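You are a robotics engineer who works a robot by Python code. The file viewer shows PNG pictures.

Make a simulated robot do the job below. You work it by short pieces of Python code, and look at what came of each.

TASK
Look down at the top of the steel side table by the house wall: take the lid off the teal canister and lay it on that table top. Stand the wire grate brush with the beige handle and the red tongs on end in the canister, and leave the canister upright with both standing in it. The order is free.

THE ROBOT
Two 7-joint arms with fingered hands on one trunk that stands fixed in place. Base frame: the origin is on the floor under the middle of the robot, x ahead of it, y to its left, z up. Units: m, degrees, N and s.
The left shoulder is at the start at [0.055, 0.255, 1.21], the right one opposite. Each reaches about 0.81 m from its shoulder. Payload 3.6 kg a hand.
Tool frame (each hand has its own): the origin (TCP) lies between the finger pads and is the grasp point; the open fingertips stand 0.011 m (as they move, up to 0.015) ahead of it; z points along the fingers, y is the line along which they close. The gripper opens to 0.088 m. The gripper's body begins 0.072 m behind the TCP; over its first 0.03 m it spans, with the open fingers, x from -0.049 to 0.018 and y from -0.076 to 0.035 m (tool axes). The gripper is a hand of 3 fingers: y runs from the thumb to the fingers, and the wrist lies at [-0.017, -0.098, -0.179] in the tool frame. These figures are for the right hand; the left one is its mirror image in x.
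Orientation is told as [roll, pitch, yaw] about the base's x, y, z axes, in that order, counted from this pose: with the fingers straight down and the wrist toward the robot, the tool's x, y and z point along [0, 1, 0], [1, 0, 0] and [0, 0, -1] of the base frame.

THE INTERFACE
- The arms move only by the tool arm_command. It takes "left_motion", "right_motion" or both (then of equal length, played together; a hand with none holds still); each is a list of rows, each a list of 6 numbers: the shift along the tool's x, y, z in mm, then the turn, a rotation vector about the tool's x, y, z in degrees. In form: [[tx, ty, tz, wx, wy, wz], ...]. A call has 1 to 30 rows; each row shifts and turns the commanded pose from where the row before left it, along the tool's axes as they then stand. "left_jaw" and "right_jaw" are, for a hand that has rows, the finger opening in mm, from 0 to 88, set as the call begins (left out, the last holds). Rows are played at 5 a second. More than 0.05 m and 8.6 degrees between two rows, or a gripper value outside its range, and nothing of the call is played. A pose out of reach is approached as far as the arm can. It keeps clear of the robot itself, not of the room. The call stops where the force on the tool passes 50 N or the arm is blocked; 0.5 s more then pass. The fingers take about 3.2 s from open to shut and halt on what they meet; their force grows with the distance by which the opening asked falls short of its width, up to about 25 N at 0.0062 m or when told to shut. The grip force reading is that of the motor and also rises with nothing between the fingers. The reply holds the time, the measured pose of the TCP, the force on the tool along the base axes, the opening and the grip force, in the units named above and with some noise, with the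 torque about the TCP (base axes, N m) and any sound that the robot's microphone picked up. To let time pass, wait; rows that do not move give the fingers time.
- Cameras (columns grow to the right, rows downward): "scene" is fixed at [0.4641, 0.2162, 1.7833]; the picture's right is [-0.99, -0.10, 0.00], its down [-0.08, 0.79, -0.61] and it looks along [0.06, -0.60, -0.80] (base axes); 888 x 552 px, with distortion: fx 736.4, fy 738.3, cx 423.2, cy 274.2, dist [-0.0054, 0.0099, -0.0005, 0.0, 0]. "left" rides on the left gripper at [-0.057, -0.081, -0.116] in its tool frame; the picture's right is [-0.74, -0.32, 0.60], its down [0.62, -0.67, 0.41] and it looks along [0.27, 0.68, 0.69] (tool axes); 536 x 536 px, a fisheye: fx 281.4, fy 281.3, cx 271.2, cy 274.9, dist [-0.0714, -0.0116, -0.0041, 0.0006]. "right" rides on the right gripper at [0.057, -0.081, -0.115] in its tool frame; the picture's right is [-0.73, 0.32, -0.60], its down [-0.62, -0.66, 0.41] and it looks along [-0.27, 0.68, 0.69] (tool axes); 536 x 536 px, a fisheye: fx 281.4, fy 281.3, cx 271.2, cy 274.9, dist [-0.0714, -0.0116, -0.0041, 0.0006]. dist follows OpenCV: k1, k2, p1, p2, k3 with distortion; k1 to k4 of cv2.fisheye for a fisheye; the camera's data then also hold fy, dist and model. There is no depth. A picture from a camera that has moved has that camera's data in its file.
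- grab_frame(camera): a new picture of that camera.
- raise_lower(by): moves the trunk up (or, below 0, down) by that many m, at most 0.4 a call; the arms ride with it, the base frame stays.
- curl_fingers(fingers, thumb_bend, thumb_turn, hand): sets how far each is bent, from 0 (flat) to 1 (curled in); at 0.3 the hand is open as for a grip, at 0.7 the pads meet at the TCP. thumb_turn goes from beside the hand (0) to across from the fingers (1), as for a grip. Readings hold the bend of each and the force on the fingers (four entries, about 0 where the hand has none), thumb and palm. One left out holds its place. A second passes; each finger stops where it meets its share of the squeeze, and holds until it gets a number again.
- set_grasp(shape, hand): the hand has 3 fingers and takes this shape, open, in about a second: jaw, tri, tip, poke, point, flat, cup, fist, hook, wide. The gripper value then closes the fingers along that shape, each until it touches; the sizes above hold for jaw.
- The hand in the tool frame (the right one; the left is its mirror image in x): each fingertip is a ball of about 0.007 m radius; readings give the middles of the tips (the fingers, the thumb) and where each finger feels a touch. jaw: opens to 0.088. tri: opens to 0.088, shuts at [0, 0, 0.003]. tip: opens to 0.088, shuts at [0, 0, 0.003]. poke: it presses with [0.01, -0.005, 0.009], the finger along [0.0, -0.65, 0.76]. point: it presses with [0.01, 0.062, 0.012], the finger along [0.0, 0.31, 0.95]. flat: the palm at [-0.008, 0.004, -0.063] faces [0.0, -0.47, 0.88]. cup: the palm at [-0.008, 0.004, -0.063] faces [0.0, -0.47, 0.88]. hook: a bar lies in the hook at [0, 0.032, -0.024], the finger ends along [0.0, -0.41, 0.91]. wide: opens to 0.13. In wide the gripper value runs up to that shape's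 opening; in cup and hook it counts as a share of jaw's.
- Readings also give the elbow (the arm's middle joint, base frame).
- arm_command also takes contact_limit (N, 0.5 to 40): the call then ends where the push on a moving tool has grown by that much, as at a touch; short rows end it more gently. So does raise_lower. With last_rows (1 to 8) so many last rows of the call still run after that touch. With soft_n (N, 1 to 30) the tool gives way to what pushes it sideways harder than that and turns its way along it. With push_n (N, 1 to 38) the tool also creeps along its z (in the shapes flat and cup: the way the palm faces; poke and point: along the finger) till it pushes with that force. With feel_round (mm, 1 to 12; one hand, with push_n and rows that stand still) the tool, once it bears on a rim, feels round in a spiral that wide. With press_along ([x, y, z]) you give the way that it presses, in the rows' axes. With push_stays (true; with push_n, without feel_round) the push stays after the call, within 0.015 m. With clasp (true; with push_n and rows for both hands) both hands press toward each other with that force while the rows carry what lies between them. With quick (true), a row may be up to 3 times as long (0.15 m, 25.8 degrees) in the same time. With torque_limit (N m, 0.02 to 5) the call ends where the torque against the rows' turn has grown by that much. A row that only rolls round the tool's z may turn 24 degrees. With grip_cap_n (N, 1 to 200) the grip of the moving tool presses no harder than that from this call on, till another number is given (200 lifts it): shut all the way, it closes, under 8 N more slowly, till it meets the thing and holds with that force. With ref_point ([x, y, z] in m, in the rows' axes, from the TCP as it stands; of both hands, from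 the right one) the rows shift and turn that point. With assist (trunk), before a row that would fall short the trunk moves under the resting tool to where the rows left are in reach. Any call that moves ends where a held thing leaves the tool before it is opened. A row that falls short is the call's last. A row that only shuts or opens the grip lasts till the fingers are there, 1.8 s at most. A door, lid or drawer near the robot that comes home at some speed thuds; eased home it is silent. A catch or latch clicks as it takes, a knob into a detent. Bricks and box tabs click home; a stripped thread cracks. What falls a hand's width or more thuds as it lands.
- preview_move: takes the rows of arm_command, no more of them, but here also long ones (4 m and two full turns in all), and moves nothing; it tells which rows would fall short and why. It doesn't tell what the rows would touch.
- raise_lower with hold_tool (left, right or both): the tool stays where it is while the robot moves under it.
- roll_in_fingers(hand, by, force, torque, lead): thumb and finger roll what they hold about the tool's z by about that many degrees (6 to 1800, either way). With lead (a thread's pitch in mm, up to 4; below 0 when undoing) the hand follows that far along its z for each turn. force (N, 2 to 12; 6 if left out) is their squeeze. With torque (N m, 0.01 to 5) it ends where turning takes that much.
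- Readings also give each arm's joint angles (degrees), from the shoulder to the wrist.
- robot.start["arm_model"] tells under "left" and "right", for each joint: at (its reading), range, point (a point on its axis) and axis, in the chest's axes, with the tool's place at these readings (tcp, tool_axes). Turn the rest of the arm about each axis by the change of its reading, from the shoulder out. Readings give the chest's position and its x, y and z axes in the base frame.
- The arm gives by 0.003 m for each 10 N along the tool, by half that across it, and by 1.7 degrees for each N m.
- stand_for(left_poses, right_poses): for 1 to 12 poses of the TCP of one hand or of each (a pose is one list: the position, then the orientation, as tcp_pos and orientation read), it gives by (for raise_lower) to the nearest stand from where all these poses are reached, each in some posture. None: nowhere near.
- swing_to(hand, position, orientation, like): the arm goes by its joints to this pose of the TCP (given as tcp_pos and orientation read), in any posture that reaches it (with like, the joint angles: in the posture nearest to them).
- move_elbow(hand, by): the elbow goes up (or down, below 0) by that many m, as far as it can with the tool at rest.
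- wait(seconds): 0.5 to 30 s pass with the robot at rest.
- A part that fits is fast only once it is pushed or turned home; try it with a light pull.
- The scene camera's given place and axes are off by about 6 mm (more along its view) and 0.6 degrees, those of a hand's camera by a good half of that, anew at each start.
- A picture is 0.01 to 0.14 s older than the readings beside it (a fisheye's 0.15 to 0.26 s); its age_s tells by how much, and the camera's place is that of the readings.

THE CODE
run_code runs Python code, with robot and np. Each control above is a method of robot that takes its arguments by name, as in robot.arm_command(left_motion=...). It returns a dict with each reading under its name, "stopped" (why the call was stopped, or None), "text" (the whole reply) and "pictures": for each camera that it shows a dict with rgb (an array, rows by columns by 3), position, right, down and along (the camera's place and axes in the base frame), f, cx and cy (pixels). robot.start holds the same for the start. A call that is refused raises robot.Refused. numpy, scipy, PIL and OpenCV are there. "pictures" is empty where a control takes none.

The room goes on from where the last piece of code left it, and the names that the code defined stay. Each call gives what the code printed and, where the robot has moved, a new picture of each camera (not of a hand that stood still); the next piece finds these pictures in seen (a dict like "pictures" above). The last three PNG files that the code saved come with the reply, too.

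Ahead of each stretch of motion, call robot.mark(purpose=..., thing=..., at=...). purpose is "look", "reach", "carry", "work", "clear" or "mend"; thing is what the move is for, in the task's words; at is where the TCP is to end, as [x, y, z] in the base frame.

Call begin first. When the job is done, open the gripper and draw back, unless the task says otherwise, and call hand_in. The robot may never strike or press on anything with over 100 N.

Request:
begin()

```text
The code runs in /workdir/runs/start0.
time_s: 0.0
left_tcp_pos: [0.4138, -0.0063, 1.2355]
left_orientation: [0.1, 0.1, 0.0]
left_force: [-0.5, 0.4, 0.0]
left_moment: [0.0, 0.0, 0.0]
left_finger_gap: 0.0875
left_gripper_force: 0.1
left_shape: jaw
left_bend: [0.3, 0.3, 0.97]
left_finger forces: [0.0, 0.0, 0.0, 0.0, 0.0, 0.0]
left_fingertips: [[-0.0095, 0.0511, 0.0029], [0.0101, 0.0514, 0.003], [-0.0003, -0.051, 0.0012]]
left_joint angles: [110.4, 8.7, -65.0, 105.6, 73.0, -115.4, 88.3]
left_elbow: [0.3547, 0.277, 1.3057]
right_tcp_pos: [0.3389, -0.463, 1.2881]
right_orientation: [0.1, 0.0, -0.1]
right_force: [-0.3, -0.1, 0.7]
right_moment: [-0.01, 0.01, 0.01]
right_finger_gap: 0.0877
right_gripper_force: 0.0
right_shape: jaw
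right_bend: [0.3, 0.3, 0.97]
right_finger forces: [0.0, 0.1, 0.0, 0.0, 0.0, 0.1]
right_fingertips: [[0.0101, 0.0513, 0.0027], [-0.0101, 0.0516, 0.0031], [-0.0002, -0.0507, 0.0008]]
right_joint angles: [21.8, 93.5, 36.4, 111.4, 99.0, -103.4, 24.2]
right_elbow: [0.0679, -0.5651, 1.2529]
trunk travel left (down, up): [-0.353, 0.405]
chest position: [0.0392, -0.0019, 1.2101]
chest axes: [[0.9956, -0.0003, -0.0937], [0.0004, 1.0, 0.0014], [0.0937, -0.0014, 0.9956]]
at 0 s; pictures: scene, right, left
```

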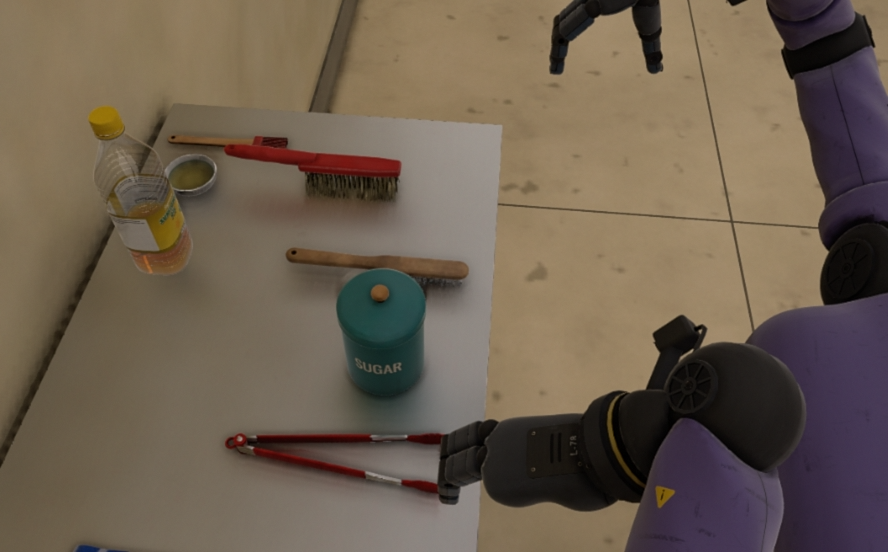

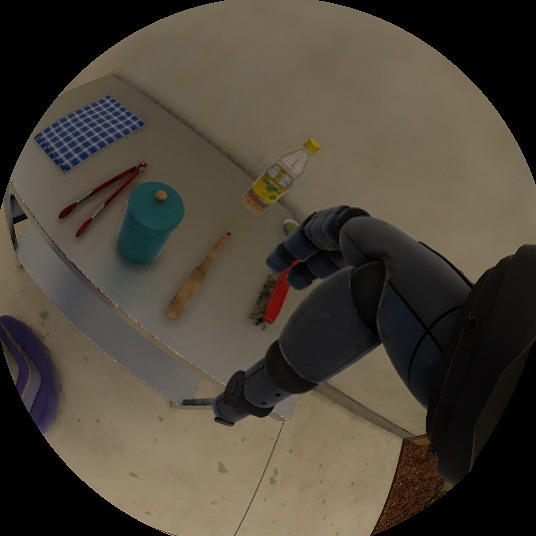

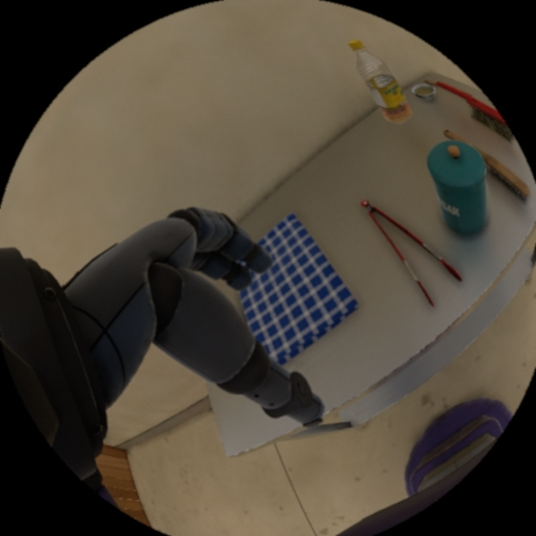

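```python
import cv2, os, json
from PIL import Image
from scipy.spatial.transform import Rotation as Rot
print(robot.start.keys())
P0=robot.start['pictures']
for k,v in P0.items():
    print(k,{a:(b if a!='rgb' else b.shape) for a,b in v.items()})
print(robot.start['arm_model'])
def crop(pic,box,s,name,grid=True):
    x0,y0,x1,y1=box
    im=pic['rgb'][y0:y1,x0:x1]
    im=cv2.resize(im,None,fx=s,fy=s,interpolation=cv2.INTER_CUBIC)
    im=(255*(im/255.)**0.7).astype(np.uint8)
    if grid:
        st=20 if s>=4 else 50
        for x in range((x0//st+1)*st,x1,st):
            X=int((x-x0+0.5)*s); cv2.line(im,(X,0),(X,10),(255,255,0),1); cv2.putText(im,str(x),(X-12,22),0,0.4,(255,255,0),1)
        for y in range((y0//st+1)*st,y1,st):
            Y=int((y-y0+0.5)*s); cv2.line(im,(0,Y),(10,Y),(255,255,0),1); cv2.putText(im,str(y),(12,Y+4),0,0.4,(255,255,0),1)
    Image.fromarray(im).save(name)
crop(P0['scene'],(210,220,510,520),4,'a.png')
crop(P0['right'],(40,130,300,350),4,'b.png')
crop(P0['left'],(336,100,536,320),5,'c.png')
print(os.getcwd())
```

```text
dict_keys(['stopped', 'text', 'time_s', 'left_tcp_pos', 'left_orientation', 'left_force', 'left_moment', 'left_finger_gap', 'left_gripper_force', 'left_shape', 'left_bend', 'left_finger forces', 'left_fingertips', 'left_joint angles', 'left_elbow', 'right_tcp_pos', 'right_orientation', 'right_force', 'right_moment', 'right_finger_gap', 'right_gripper_force', 'right_shape', 'right_bend', 'right_finger forces', 'right_fingertips', 'right_joint angles', 'right_elbow', 'trunk travel left (down, up)', 'chest position', 'chest axes', 'pictures', 'arm_model'])
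scene {'position': array([0.4641, 0.2162, 1.7833]), 'right': array([-0.9946, -0.1037,  0.    ]), 'down': array([-0.0826,  0.7919, -0.6051]), 'along': array([ 0.0628, -0.6018, -0.7962]), 'f': 736.4, 'cx': 423.2, 'cy': 274.2, 'fy': 738.3, 'dist': array([-0.0054,  0.0099, -0.0005,  0.    ,  0.    ]), 'model': 'radial', 'age_s': 0.03, 'rgb': (552, 888, 3)}
right {'position': array([ 0.2587, -0.4065,  1.4039]), 'right': array([ 0.3189, -0.7354,  0.5979]), 'down': array([-0.6669, -0.6223, -0.4099]), 'along': array([ 0.6736, -0.268 , -0.6888]), 'f': 281.4, 'cx': 271.2, 'cy': 274.9, 'fy': 281.3, 'dist': array([-0.0714, -0.0116, -0.0041,  0.0006]), 'model': 'fisheye', 'age_s': 0.246, 'rgb': (536, 536, 3)}
left {'position': array([ 0.3335, -0.0628,  1.3524]), 'right': array([-0.3189, -0.7336, -0.6001]), 'down': array([-0.6663,  0.6239, -0.4085]), 'along': array([ 0.674 ,  0.2696, -0.6878]), 'f': 281.4, 'cx': 271.2, 'cy': 274.9, 'fy': 281.3, 'dist': array([-0.0714, -0.0116, -0.0041,  0.0006]), 'model': 'fisheye', 'age_s': 0.237, 'rgb': (536, 536, 3)}
{'left': {'at': [110.36, 8.67, -64.96, 105.57, 73.03, -115.38, 88.28], 'range': [[-66.0, 170.0], [-23.0, 147.0], [-147.0, 147.0], [2.0, 144.0], [-164.0, 164.0], [-115.0, 115.0], [-172.0, 172.0]], 'point': [[0.0168, 0.1883, 0.0004], [0.0169, 0.2563, 0.0003], [0.1035, 0.2704, 0.0327], [0.3052, 0.2773, 0.1213], [0.3063, 0.1914, 0.1655], [0.2537, 0.0146, 0.2313], [0.2908, 0.0145, 0.1907]], 'axis': [[-0.0001, -1.0, 0.0014], [-0.3503, 0.0013, 0.9366], [-0.9259, -0.1511, -0.3461], [0.3771, -0.4195, -0.8257], [0.2683, 0.9028, -0.3362], [-0.7378, -0.0318, -0.6743], [-0.6746, 0.0006, 0.7382]], 'slides': [False, False, False, False, False, False, False], 'tcp': [0.3681, -0.0024, 0.0624], 'tool_axes': [[-0.0009, 1.0, -0.0017], [0.9955, 0.0011, 0.0945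], [0.0945, -0.0016, -0.9955]]}, 'right': {'at': [21.76, 93.52, 36.36, 111.41, 98.97, -103.42, 24.15], 'range': [[-66.0, 170.0], [-23.0, 147.0], [-147.0, 147.0], [2.0, 144.0], [-164.0, 164.0], [-115.0, 115.0], [-172.0, 172.0]], 'point': [[0.0168, -0.1849, 0.0009], [0.0168, -0.2529, 0.001], [0.0146, -0.3464, 0.0064], [0.0249, -0.5632, 0.044], [0.0759, -0.5531, 0.1255], [0.1735, -0.475, 0.2762], [0.2106, -0.4751, 0.2356]], 'axis': [[-0.0001, -1.0, 0.0014], [-0.9278, -0.0004, -0.3731], [-0.023, -0.998, 0.0584], [-0.85, 0.0503, 0.5244], [0.4984, 0.3992, 0.7695], [0.3011, -0.9121, 0.2781], [0.6751, -0.0021, -0.7377]], 'slides': [False, False, False, False, False, False, False], 'tcp': [0.2879, -0.4586, 0.1074], 'tool_axes': [[0.0008, 1.0, -0.0021], [0.9955, -0.0006, 0.0952], [0.0952, -0.0021, -0.9955]]}}
/workdir/runs/start0
at 0 s; pictures: a.png, b.png, c.png
```

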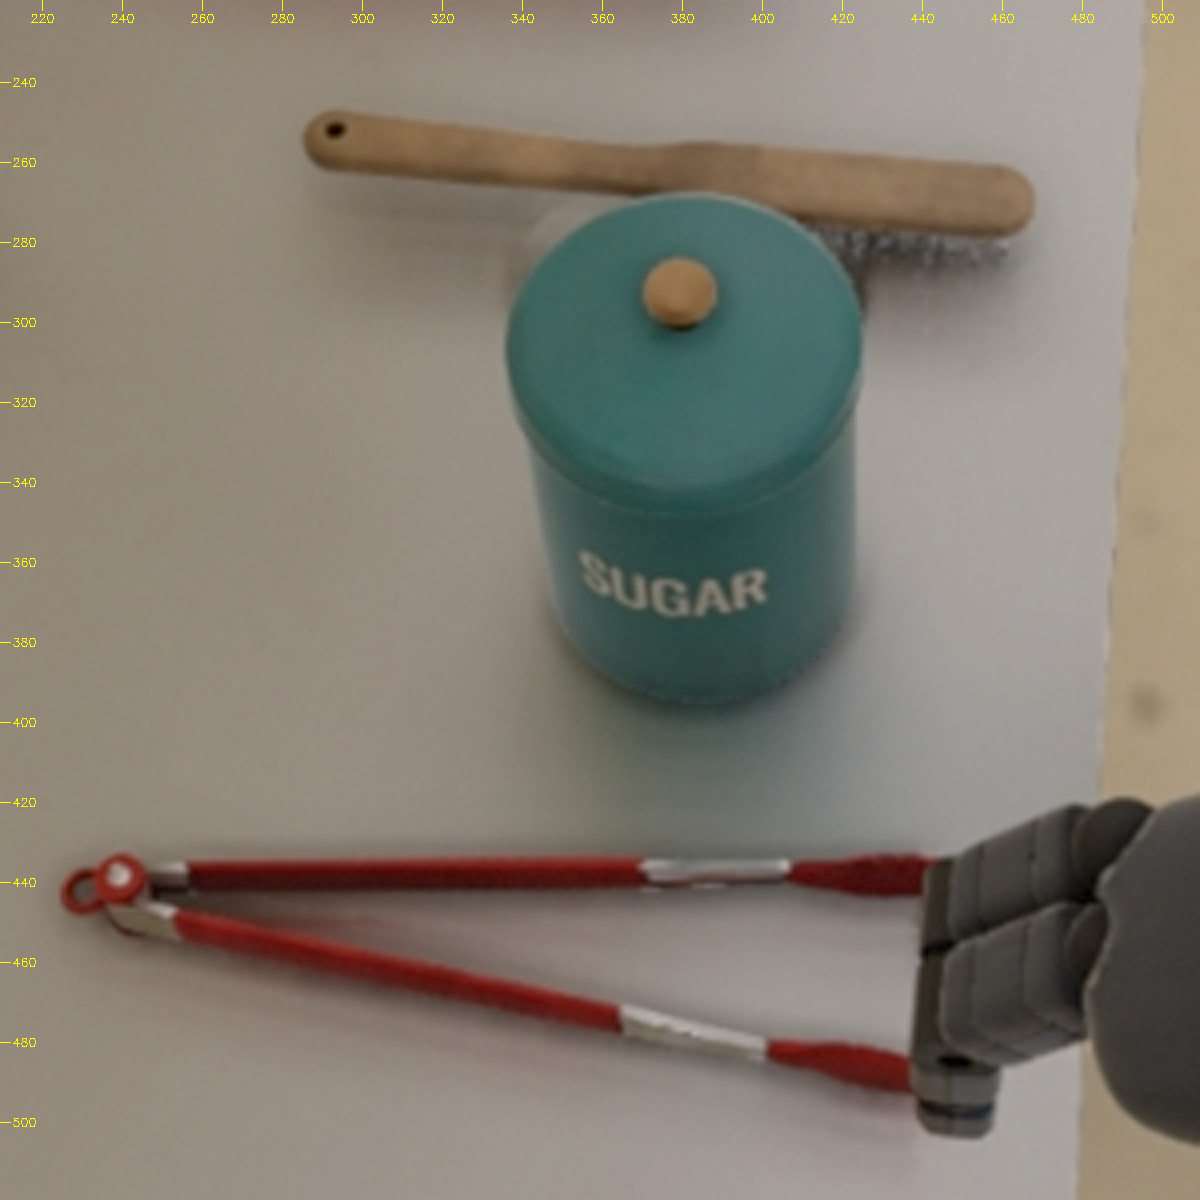

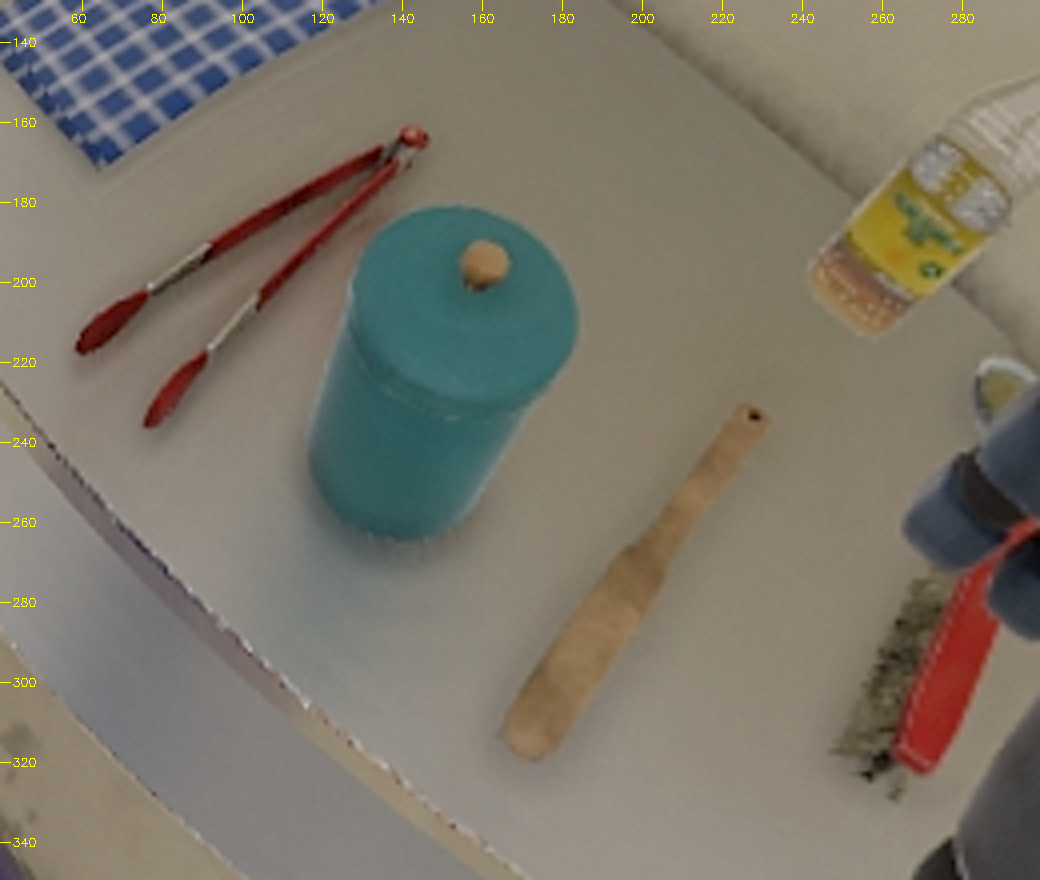

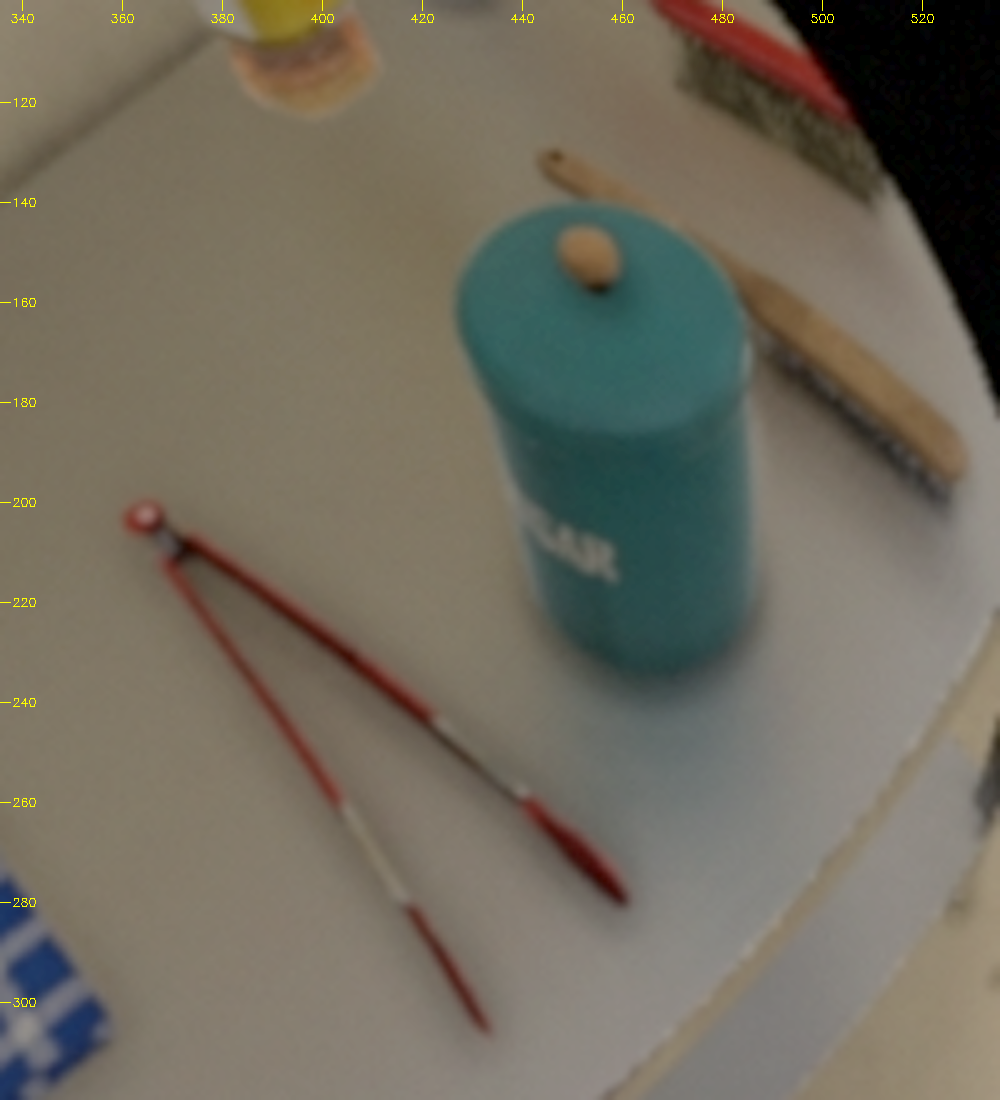

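```python
def Kof(p): return np.array([[p['f'],0,p['cx']],[0,p.get('fy',p['f']),p['cy']],[0,0,1.]])
def Rof(p): return np.array([p['right'],p['down'],p['along']]).T
def ray(p,uv):
    uv=np.array(uv,float).reshape(1,1,2)
    if p['model']=='fisheye':
        x=(uv[0,0,0]-p['cx'])/p['f']; y=(uv[0,0,1]-p['cy'])/p['fy']; td=np.hypot(x,y); k=p['dist']; t=td
        for i in range(30):
            f=t*(1+k[0]*t**2+k[1]*t**4+k[2]*t**6+k[3]*t**8)-td
            df=1+3*k[0]*t**2+5*k[1]*t**4+7*k[2]*t**6+9*k[3]*t**8
            t-=f/df
        d=np.array([x/td*np.sin(t),y/td*np.sin(t),np.cos(t)])
    else:
        n=cv2.undistortPoints(uv,Kof(p),p['dist'])[0,0]; d=np.array([n[0],n[1],1.])
    d=Rof(p)@d
    return np.array(p['position']),d/np.linalg.norm(d)
def proj(p,X):
    X=np.atleast_2d(np.array(X,float)); c=(X-p['position'])@Rof(p)
    if p['model']=='fisheye':
        r=np.hypot(c[:,0],c[:,1]); t=np.arctan2(r,c[:,2]); k=p['dist']
        td=t*(1+k[0]*t**2+k[1]*t**4+k[2]*t**6+k[3]*t**8)
        return np.c_[p['f']*td*c[:,0]/r+p['cx'],p['fy']*td*c[:,1]/r+p['cy']]
    return cv2.projectPoints(c,np.zeros(3),np.zeros(3),Kof(p),p['dist'])[0][:,0]
def tri(obs):
    A=np.zeros((3,3));b=np.zeros(3)
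    for p,uv in obs:
        o,d=ray(p,uv); M=np.eye(3)-np.outer(d,d); A+=M;b+=M@o
    X=np.linalg.solve(A,b)
    return X,[np.round(proj(p,X)[0]-uv,1).tolist() for p,uv in obs]
def onz(p,uv,z):
    o,d=ray(p,uv); return o+d*(z-o[2])/d[2]
np.set_printoptions(precision=4,suppress=True,linewidth=160)
S,Rr,L=P0['scene'],P0['right'],P0['left']
a=lambda x,y:(210+x/4-.5,220+y/4-.5)
b=lambda x,y:(40+x/4-.5,130+y/4-.5)
c=lambda x,y:(336+x/5-.5,100+y/5-.5)
pts={'knob':[(S,a(680,292)),(Rr,b(485,263)),(L,c(590,256))],
'hole':[(S,a(335,130)),(Rr,b(754,415)),(L,c(555,156))],
'pivot':[(S,a(119,875)),(Rr,b(411,135)),(L,c(146,514))],
'R_red_end':[(S,a(643,872)),(Rr,b(260,301)),(L,c(433,718))],
'R_tip_start':[(S,a(790,873)),(Rr,b(208,352)),(L,c(526,798))],
'L_red_end':[(S,a(621,1018)),(Rr,b(208,252)),(L,c(341,805))],
'L_tip_start':[(S,a(767,1050)),(Rr,b(148,293)),(L,c(411,906))],
'R_tip':[(Rr,b(148,426)),(L,c(626,902))],
'L_tip':[(Rr,b(80,350)),(L,c(488,1032))],
'head_end':[(S,a(1033,202)),(Rr,b(522,753)),(L,c(962,465))],
}
for k,v in pts.items():
    print(k,*tri(v))
crop(S,(60,80,520,300),3,'a.png')
crop(Rr,(0,50,340,450),3,'b.png')
crop(L,(190,20,536,480),3,'c.png')
```

```text
knob [ 0.5735 -0.3002  1.0559] [[-1.7, -0.0], [-0.8, -0.2], [1.1, -0.1]]
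hole [ 0.7272 -0.4438  0.9376] [[-0.9, 0.0], [-0.3, -0.2], [0.6, -0.1]]
pivot [ 0.7371 -0.1545  0.9221] [[-1.3, -0.8], [-0.2, -0.4], [0.9, 0.5]]
R_red_end [ 0.5777 -0.1791  0.9103] [[-3.4, -1.8], [-1.0, -0.5], [1.6, 1.2]]
R_tip_start [ 0.5301 -0.1834  0.911 ] [[-2.8, -1.7], [-1.2, 0.2], [0.7, 0.6]]
L_red_end [ 0.5769 -0.1302  0.9103] [[-3.2, -1.6], [-0.9, -0.4], [1.4, 1.0]]
L_tip_start [ 0.5305 -0.1255  0.9085] [[-2.9, -1.7], [-1.1, 0.1], [0.7, 0.6]]
R_tip [ 0.4807 -0.1886  0.901 ] [[-0.2, 0.2], [-0.2, -0.3]]
L_tip [ 0.4816 -0.1204  0.8994] [[-0.3, 0.3], [-0.2, -0.5]]
head_end [ 0.4716 -0.4466  0.9262] [[-2.8, -0.5], [-1.3, 0.1], [1.0, 0.2]]
at 0 s; pictures: a.png, b.png, c.png
```

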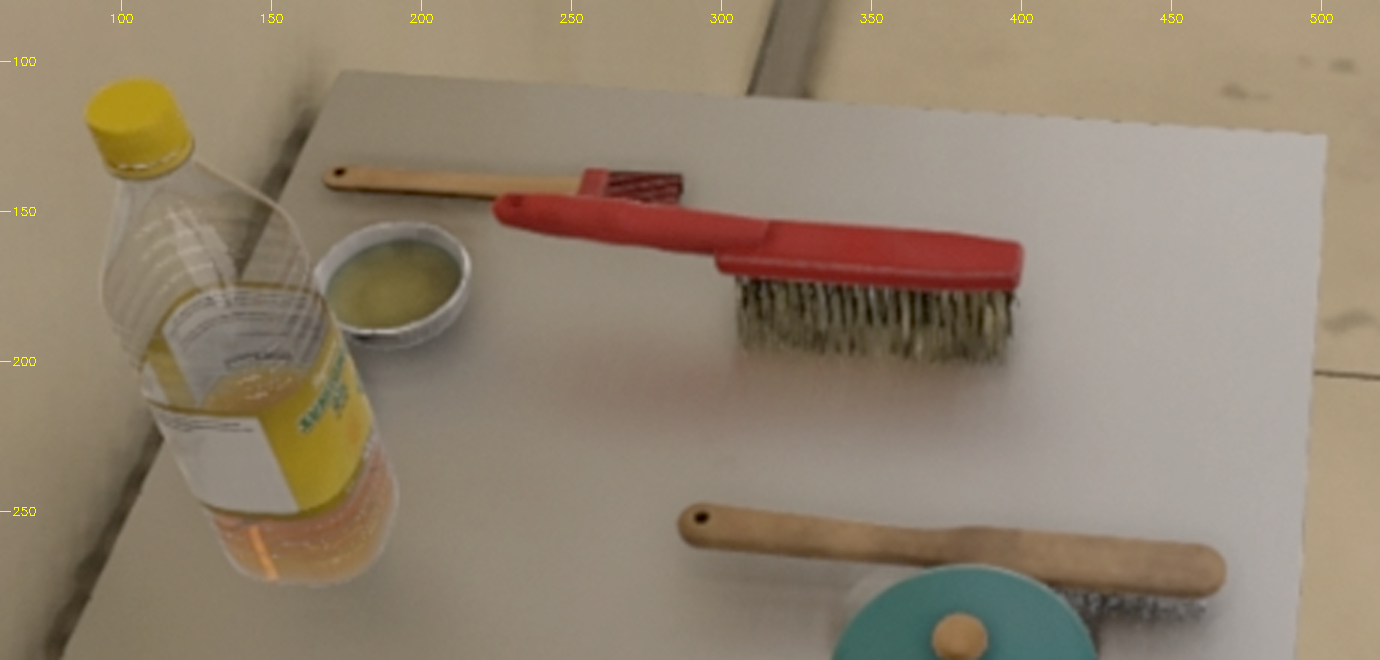

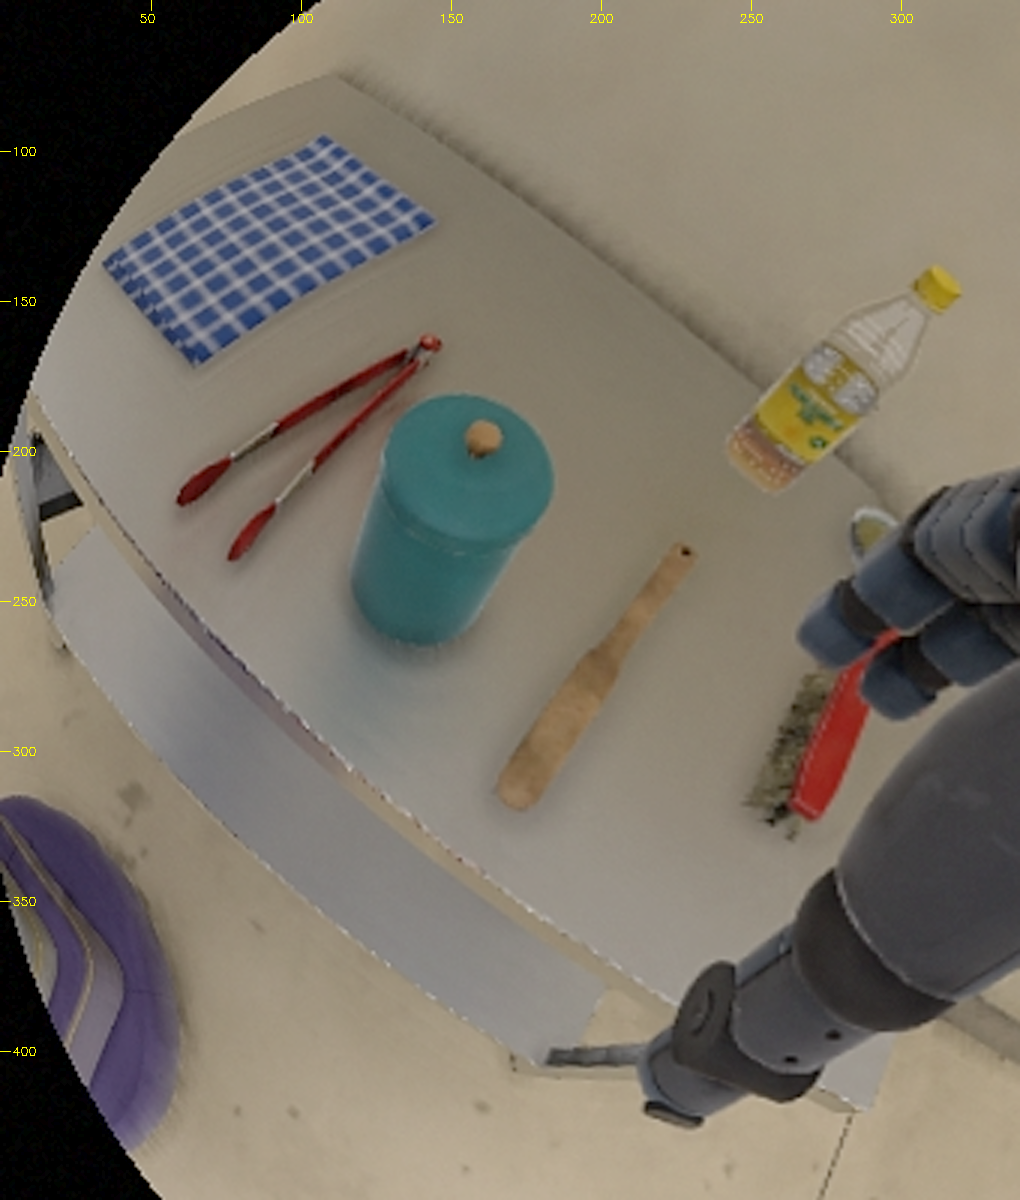

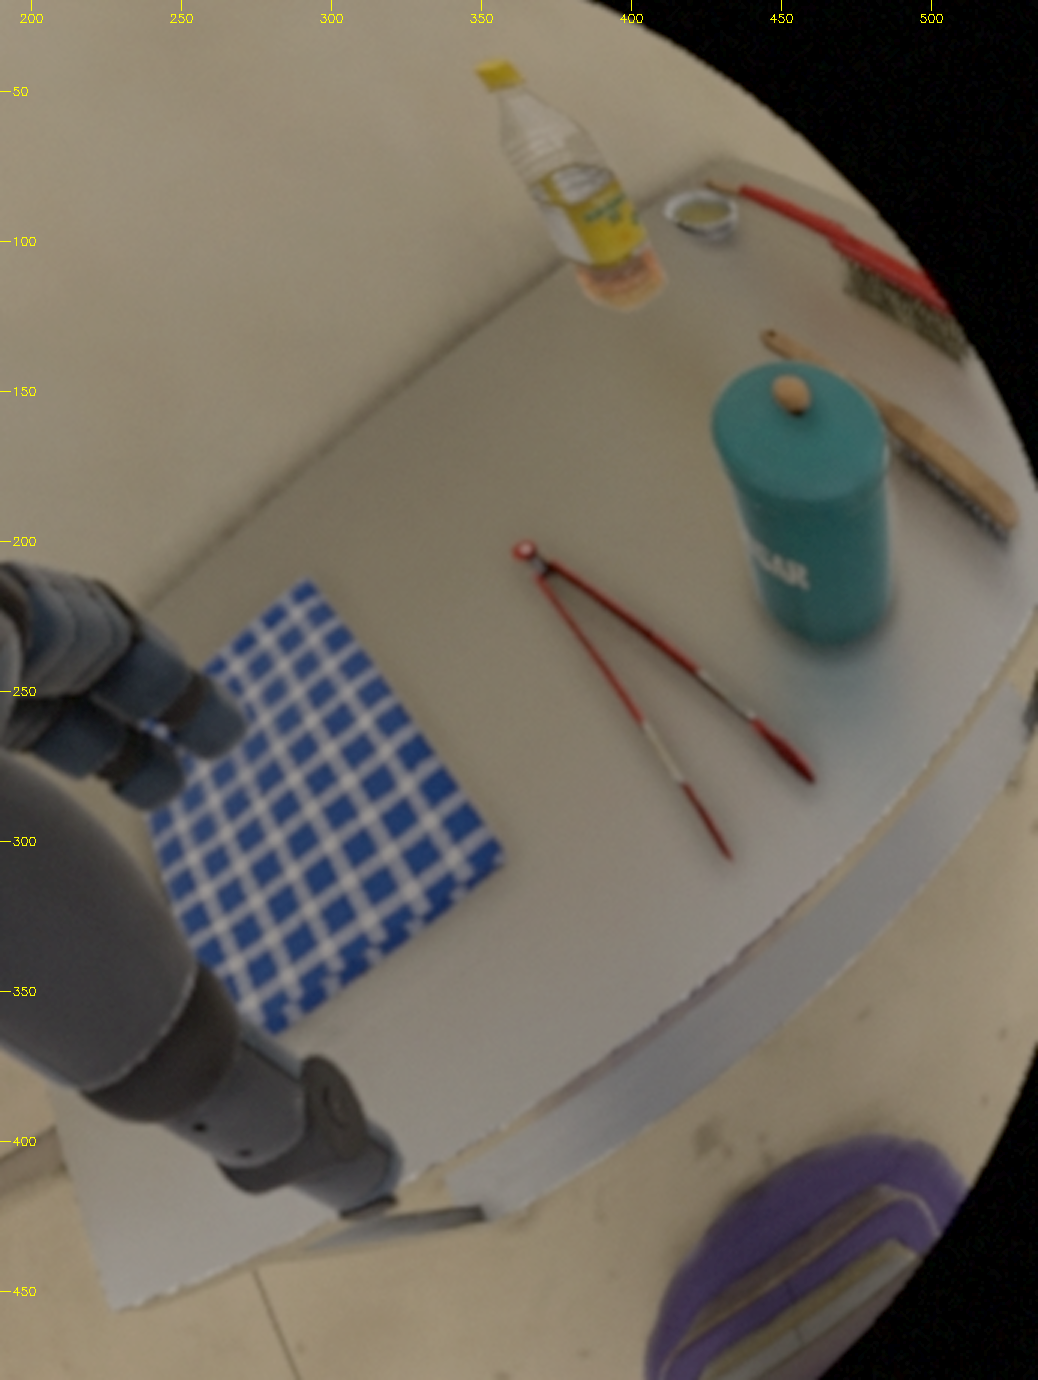

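```python
a3=lambda x,y:(60+x/3-.5,80+y/3-.5)
b3=lambda x,y:(0+x/3-.5,50+y/3-.5)
c3=lambda x,y:(190+x/3-.5,20+y/3-.5)
pts2={'cap':[(S,a3(139,124)),(Rr,b3(937,289)),(L,c3(499,75))],
'cloth_nr':[(Rr,b3(197,367)),(L,c3(506,862))],
'cloth_fr':[(Rr,b3(437,221)),(L,c3(306,579)),(S,(78,545))],
'tab_fr':[(S,a3(342,70)),(L,c3(716,155))],
'tab_nr':[(S,a3(1327,134)),(Rr,b3(873,1108))],
'redend':[(S,a3(496,208)),(L,c3(742,190))],
}
for k,v in pts2.items():
    print(k,*tri(v))
for z in (0.88,0.89,0.9):
    print(z,'edge S',[onz(S,u,z) for u in [a3(1327,134),a(1143,0),a(1078,1195)]])
    print(z,'edge R',[onz(Rr,u,z) for u in [b3(35,400),b3(350,768),b3(670,998),b3(873,1108)]])
    print(z,'edge L',[onz(L,u,z) for u in [c3(112,1309),c3(500,1127),c3(880,818),c3(1020,630)]])
crop(S,(530,0,690,100),6,'a.png')
crop(Rr,(190,180,380,440),4,'b.png')
crop(L,(160,190,350,440),4,'c.png')
```

```text
cap [ 0.9364 -0.451   1.1598] [[-0.4, 2.1], [0.4, -0.2], [0.4, -0.4]]
cloth_nr [ 0.5803 -0.0095  0.8861] [[-0.1, 0.1], [-0.1, -0.2]]
cloth_fr [ 0.8987 -0.0117  0.9001] [[-0.4, -0.2], [0.6, 0.1], [-1.2, -0.6]]
tab_fr [ 1.011  -0.7521  0.9276] [[-1.7, 4.1], [0.8, -1.3]]
tab_nr [ 0.431  -0.7838  0.9159] [[-0.7, -1.2], [-1.0, 0.3]]
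redend [ 0.8727 -0.622   0.9616] [[-0.2, 0.5], [0.1, -0.2]]
0.88 edge S [array([ 0.4284, -0.822 ,  0.88  ]), array([ 0.43, -0.59,  0.88]), array([ 0.4279, -0.0989,  0.88  ])]
0.88 edge R [array([0.4369, 0.1096, 0.88  ]), array([ 0.4393, -0.3494,  0.88  ]), array([ 0.4427, -0.6162,  0.88  ]), array([ 0.4455, -0.8141,  0.88  ])]
0.88 edge L [array([0.4415, 0.4171, 0.88  ]), array([0.4385, 0.0762, 0.88  ]), array([ 0.4381, -0.2132,  0.88  ]), array([ 0.439 , -0.3995,  0.88  ])]
0.89 edge S [array([ 0.4288, -0.8105,  0.89  ]), array([ 0.4303, -0.5811,  0.89  ]), array([ 0.4283, -0.0955,  0.89  ])]
0.89 edge R [array([0.4335, 0.0997, 0.89  ]), array([ 0.4358, -0.3504,  0.89  ]), array([ 0.4392, -0.6122,  0.89  ]), array([ 0.4419, -0.8063,  0.89  ])]
0.89 edge L [array([0.4392, 0.407 , 0.89  ]), array([0.4363, 0.0732, 0.89  ]), array([ 0.4359, -0.21  ,  0.89  ]), array([ 0.4368, -0.3924,  0.89  ])]
0.9 edge S [array([ 0.4292, -0.799 ,  0.9   ]), array([ 0.4307, -0.5722,  0.9   ]), array([ 0.4287, -0.092 ,  0.9   ])]
0.9 edge R [array([0.4301, 0.0899, 0.9   ]), array([ 0.4324, -0.3515,  0.9   ]), array([ 0.4357, -0.6082,  0.9   ]), array([ 0.4384, -0.7986,  0.9   ])]
0.9 edge L [array([0.4369, 0.3968, 0.9   ]), array([0.4341, 0.0703, 0.9   ]), array([ 0.4337, -0.2068,  0.9   ]), array([ 0.4345, -0.3852,  0.9   ])]
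at 0 s; pictures: a.png, b.png, c.png
```

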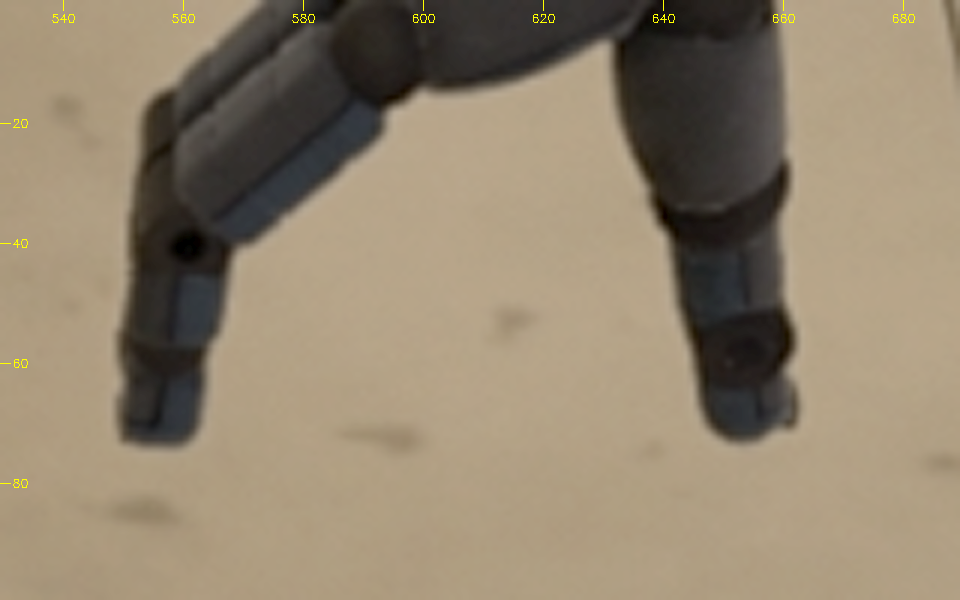

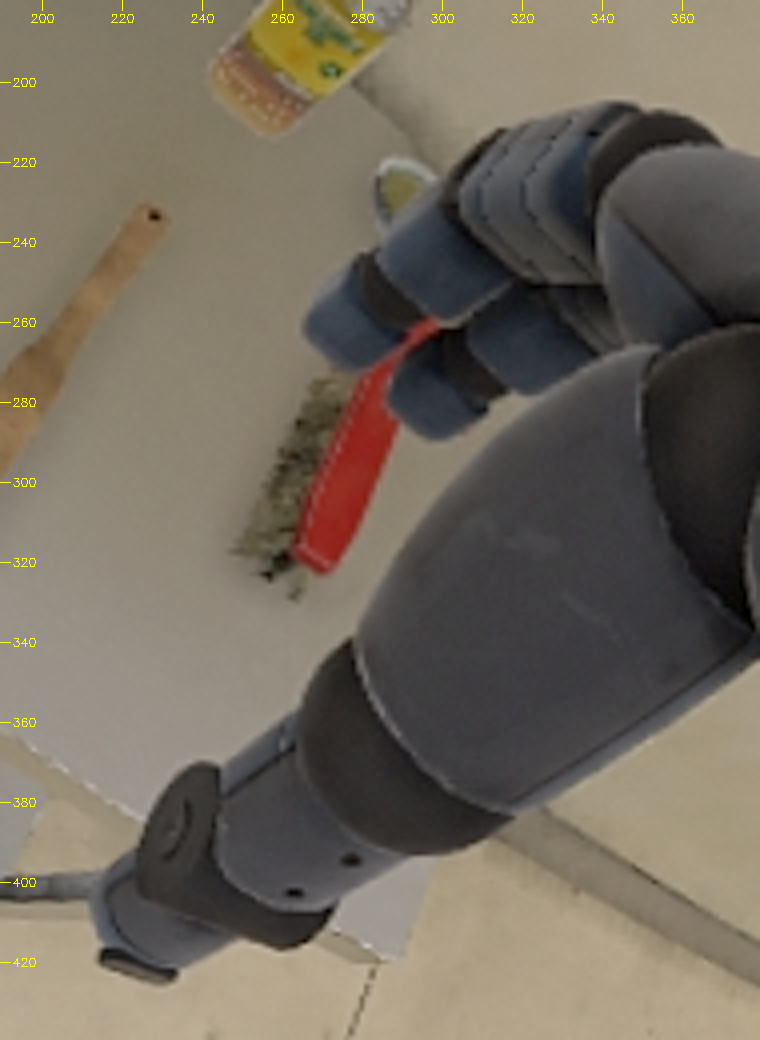

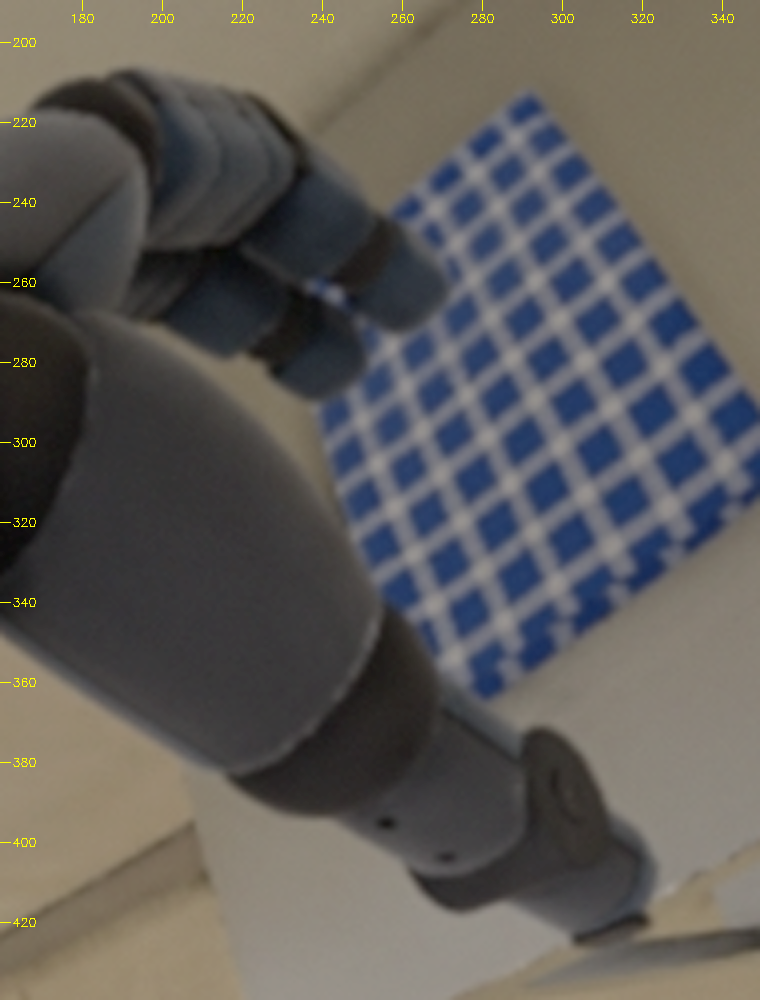

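```python
from scipy.optimize import least_squares
R0=np.array([[0,1,0],[1,0,0],[0,0,-1.]]).T
def ori2R(o): return Rot.from_euler('xyz',o,degrees=True).as_matrix()@R0
def R2ori(R): return Rot.from_matrix(R@R0.T).as_euler('xyz',degrees=True)
def pose(r,h): return np.array(r[h+'_tcp_pos']),ori2R(r[h+'_orientation'])
def adj(p,v):
    q=dict(p); R=Rof(p); q['position']=np.array(p['position'])+R@v[:3]
    R=R@Rot.from_rotvec(v[3:]).as_matrix(); q['right'],q['down'],q['along']=R.T; return q
pr,Rr_=pose(robot.start,'right'); pl,Rl_=pose(robot.start,'left')
tr=pr+np.array(robot.start['right_fingertips'])@Rr_.T
tl=pl+np.array(robot.start['left_fingertips'])@Rl_.T
print(proj(S,tr),proj(S,tl),proj(Rr,tr),proj(L,tl))
allp={**pts,**pts2}
del allp['head_end'],allp['redend'],allp['tab_fr']
names=list(allp)
cam={id(S):0,id(Rr):1,id(L):2}
edge=[(S,u) for u in [a3(1327,134),a(1143,0),a(1078,1195)]]+[(Rr,u) for u in [b3(35,400),b3(350,768),b3(670,998),b3(873,1108)]]+[(L,u) for u in [c3(112,1309),c3(500,1127),c3(880,818),c3(1020,630)]]
def res(x):
    cs=[adj(p,x[6*i:6*i+6]) for i,p in enumerate((S,Rr,L))]
    zt,x0,k=x[18:21]; X=x[21:].reshape(-1,3); r=[]
    for i,s in enumerate((1,.55,.55)):
        r+=list(x[6*i:6*i+3]/(0.004*s)/np.array([1,1,1.5]))+list(x[6*i+3:6*i+6]/(np.radians(.4)*s))
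    for n,Xi in zip(names,X):
        sg=0.5 if n in('knob','hole','pivot') else 1.0
        for p,uv in allp[n]: r+=list((proj(cs[cam[id(p)]],Xi)[0]-uv)/sg)
    D=dict(zip(names,X))
    for p,uv in edge:
        e=onz(cs[cam[id(p)]],uv,zt); r.append((e[0]-x0-k*e[1])/0.0015)
    r+=[(D['tab_nr'][2]-zt)/.001,(D['cloth_nr'][2]-zt-.003)/.003,(D['cloth_fr'][2]-zt-.006)/.003]
    r+=list((proj(cs[0],tr[2])[0]-[653.5,66])/1.5)+list((proj(cs[0],tr[0])[0]-[556,67])/1.5)
    return np.array(r)
x0=np.r_[np.zeros(18),0.89,0.435,0,np.concatenate([tri(allp[n])[0] for n in names])]
sol=least_squares(res,x0,x_scale=0.01)
x=sol.x; print(sol.cost, x[:18].reshape(3,6), x[18:21])
cov=np.linalg.inv(sol.jac.T@sol.jac); sd=np.sqrt(np.diag(cov)); print(sd[18:21])
for n,Xi,s in zip(names,x[21:].reshape(-1,3),sd[21:].reshape(-1,3)): print(n,Xi,s)
CAL={'scene':x[0:6],'right':x[6:12],'left':x[12:18]}
```

```text
[[555.6053  67.3837]
 [555.2206  56.1803]
 [651.0904  66.2413]] [[452.8154 464.9669]
 [450.3974 489.124 ]
 [584.5672 488.471 ]] [[279.3294 259.1928]
 [300.8595 278.3997]
 [230.6592 412.3608]] [[264.4237 260.7682]
 [243.2635 279.068 ]
 [314.818  412.1982]]
13.069529255149265 [[ 0.0006 -0.0003  0.0041  0.0006 -0.0029  0.0012]
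 [ 0.0004  0.0008 -0.0058 -0.0024  0.0001  0.0047]
 [ 0.0004  0.0007 -0.0036 -0.0017  0.001  -0.0021]] [ 0.896   0.432  -0.0012]
[0.0056 0.0021 0.0026]
knob [ 0.5731 -0.3006  1.0567] [0.0022 0.002  0.0032]
hole [ 0.7282 -0.4458  0.9365] [0.0036 0.0031 0.0046]
pivot [ 0.7367 -0.155   0.9233] [0.0037 0.0021 0.0047]
R_red_end [ 0.5761 -0.1787  0.9125] [0.0028 0.0023 0.0051]
R_tip_start [ 0.529  -0.1831  0.9126] [0.0025 0.0022 0.0051]
L_red_end [ 0.5753 -0.1299  0.9129] [0.0028 0.0022 0.0052]
L_tip_start [ 0.5292 -0.1253  0.9106] [0.0026 0.0022 0.0052]
R_tip [ 0.4759 -0.1885  0.9074] [0.003  0.0023 0.0061]
L_tip [ 0.4763 -0.1208  0.9069] [0.0031 0.0024 0.0065]
cap [ 0.9369 -0.4533  1.1614] [0.0051 0.0037 0.0036]
cloth_nr [ 0.5717 -0.0123  0.8981] [0.0037 0.003  0.006 ]
cloth_fr [ 0.8976 -0.0126  0.9023] [0.0055 0.0028 0.0056]
tab_nr [ 0.4329 -0.8029  0.8961] [0.0025 0.0066 0.0056]
at 0 s; pictures: none, as the robot has not moved
```

```python
def cal(pics): return {k:adj(v,CAL[k]) for k,v in pics.items()}
C0=cal(P0)
def circ(c,r,z,n=80):
    t=np.linspace(0,2*np.pi,n); return np.c_[c[0]+r*np.cos(t),c[1]+r*np.sin(t),np.full(n,z)]
def overlay(pic,box,s,name,curves,save=True):
    x0,y0,x1,y1=box
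    im=cv2.resize(pic['rgb'][y0:y1,x0:x1],None,fx=s,fy=s,interpolation=cv2.INTER_CUBIC)
    im=(255*(im/255.)**0.7).astype(np.uint8)
    cols=[(255,255,0),(255,0,255),(0,255,0),(0,128,255),(255,128,0),(255,255,255)]
    for i,cv in enumerate(curves):
        uv=(proj(pic,cv)-[x0,y0]+.5)*s
        for u in uv: cv2.circle(im,(int(u[0]),int(u[1])),1 if len(uv)>8 else 3,cols[i%6],-1)
    if save: Image.fromarray(im).save(name)
    return im
cc=(0.5731,-0.3006)
cv=[circ(cc,.051,.897),circ(cc,.054,1.02),circ(cc,.054,1.035),circ(cc,.011,1.057,20)]
overlay(C0['scene'],(320,250,450,410),6,'a.png',cv)
overlay(C0['right'],(105,170,200,275),9,'b.png',cv)
overlay(C0['left'],(415,130,505,245),8,'c.png',cv)
```

```text
at 0 s; pictures: a.png, b.png, c.png
```

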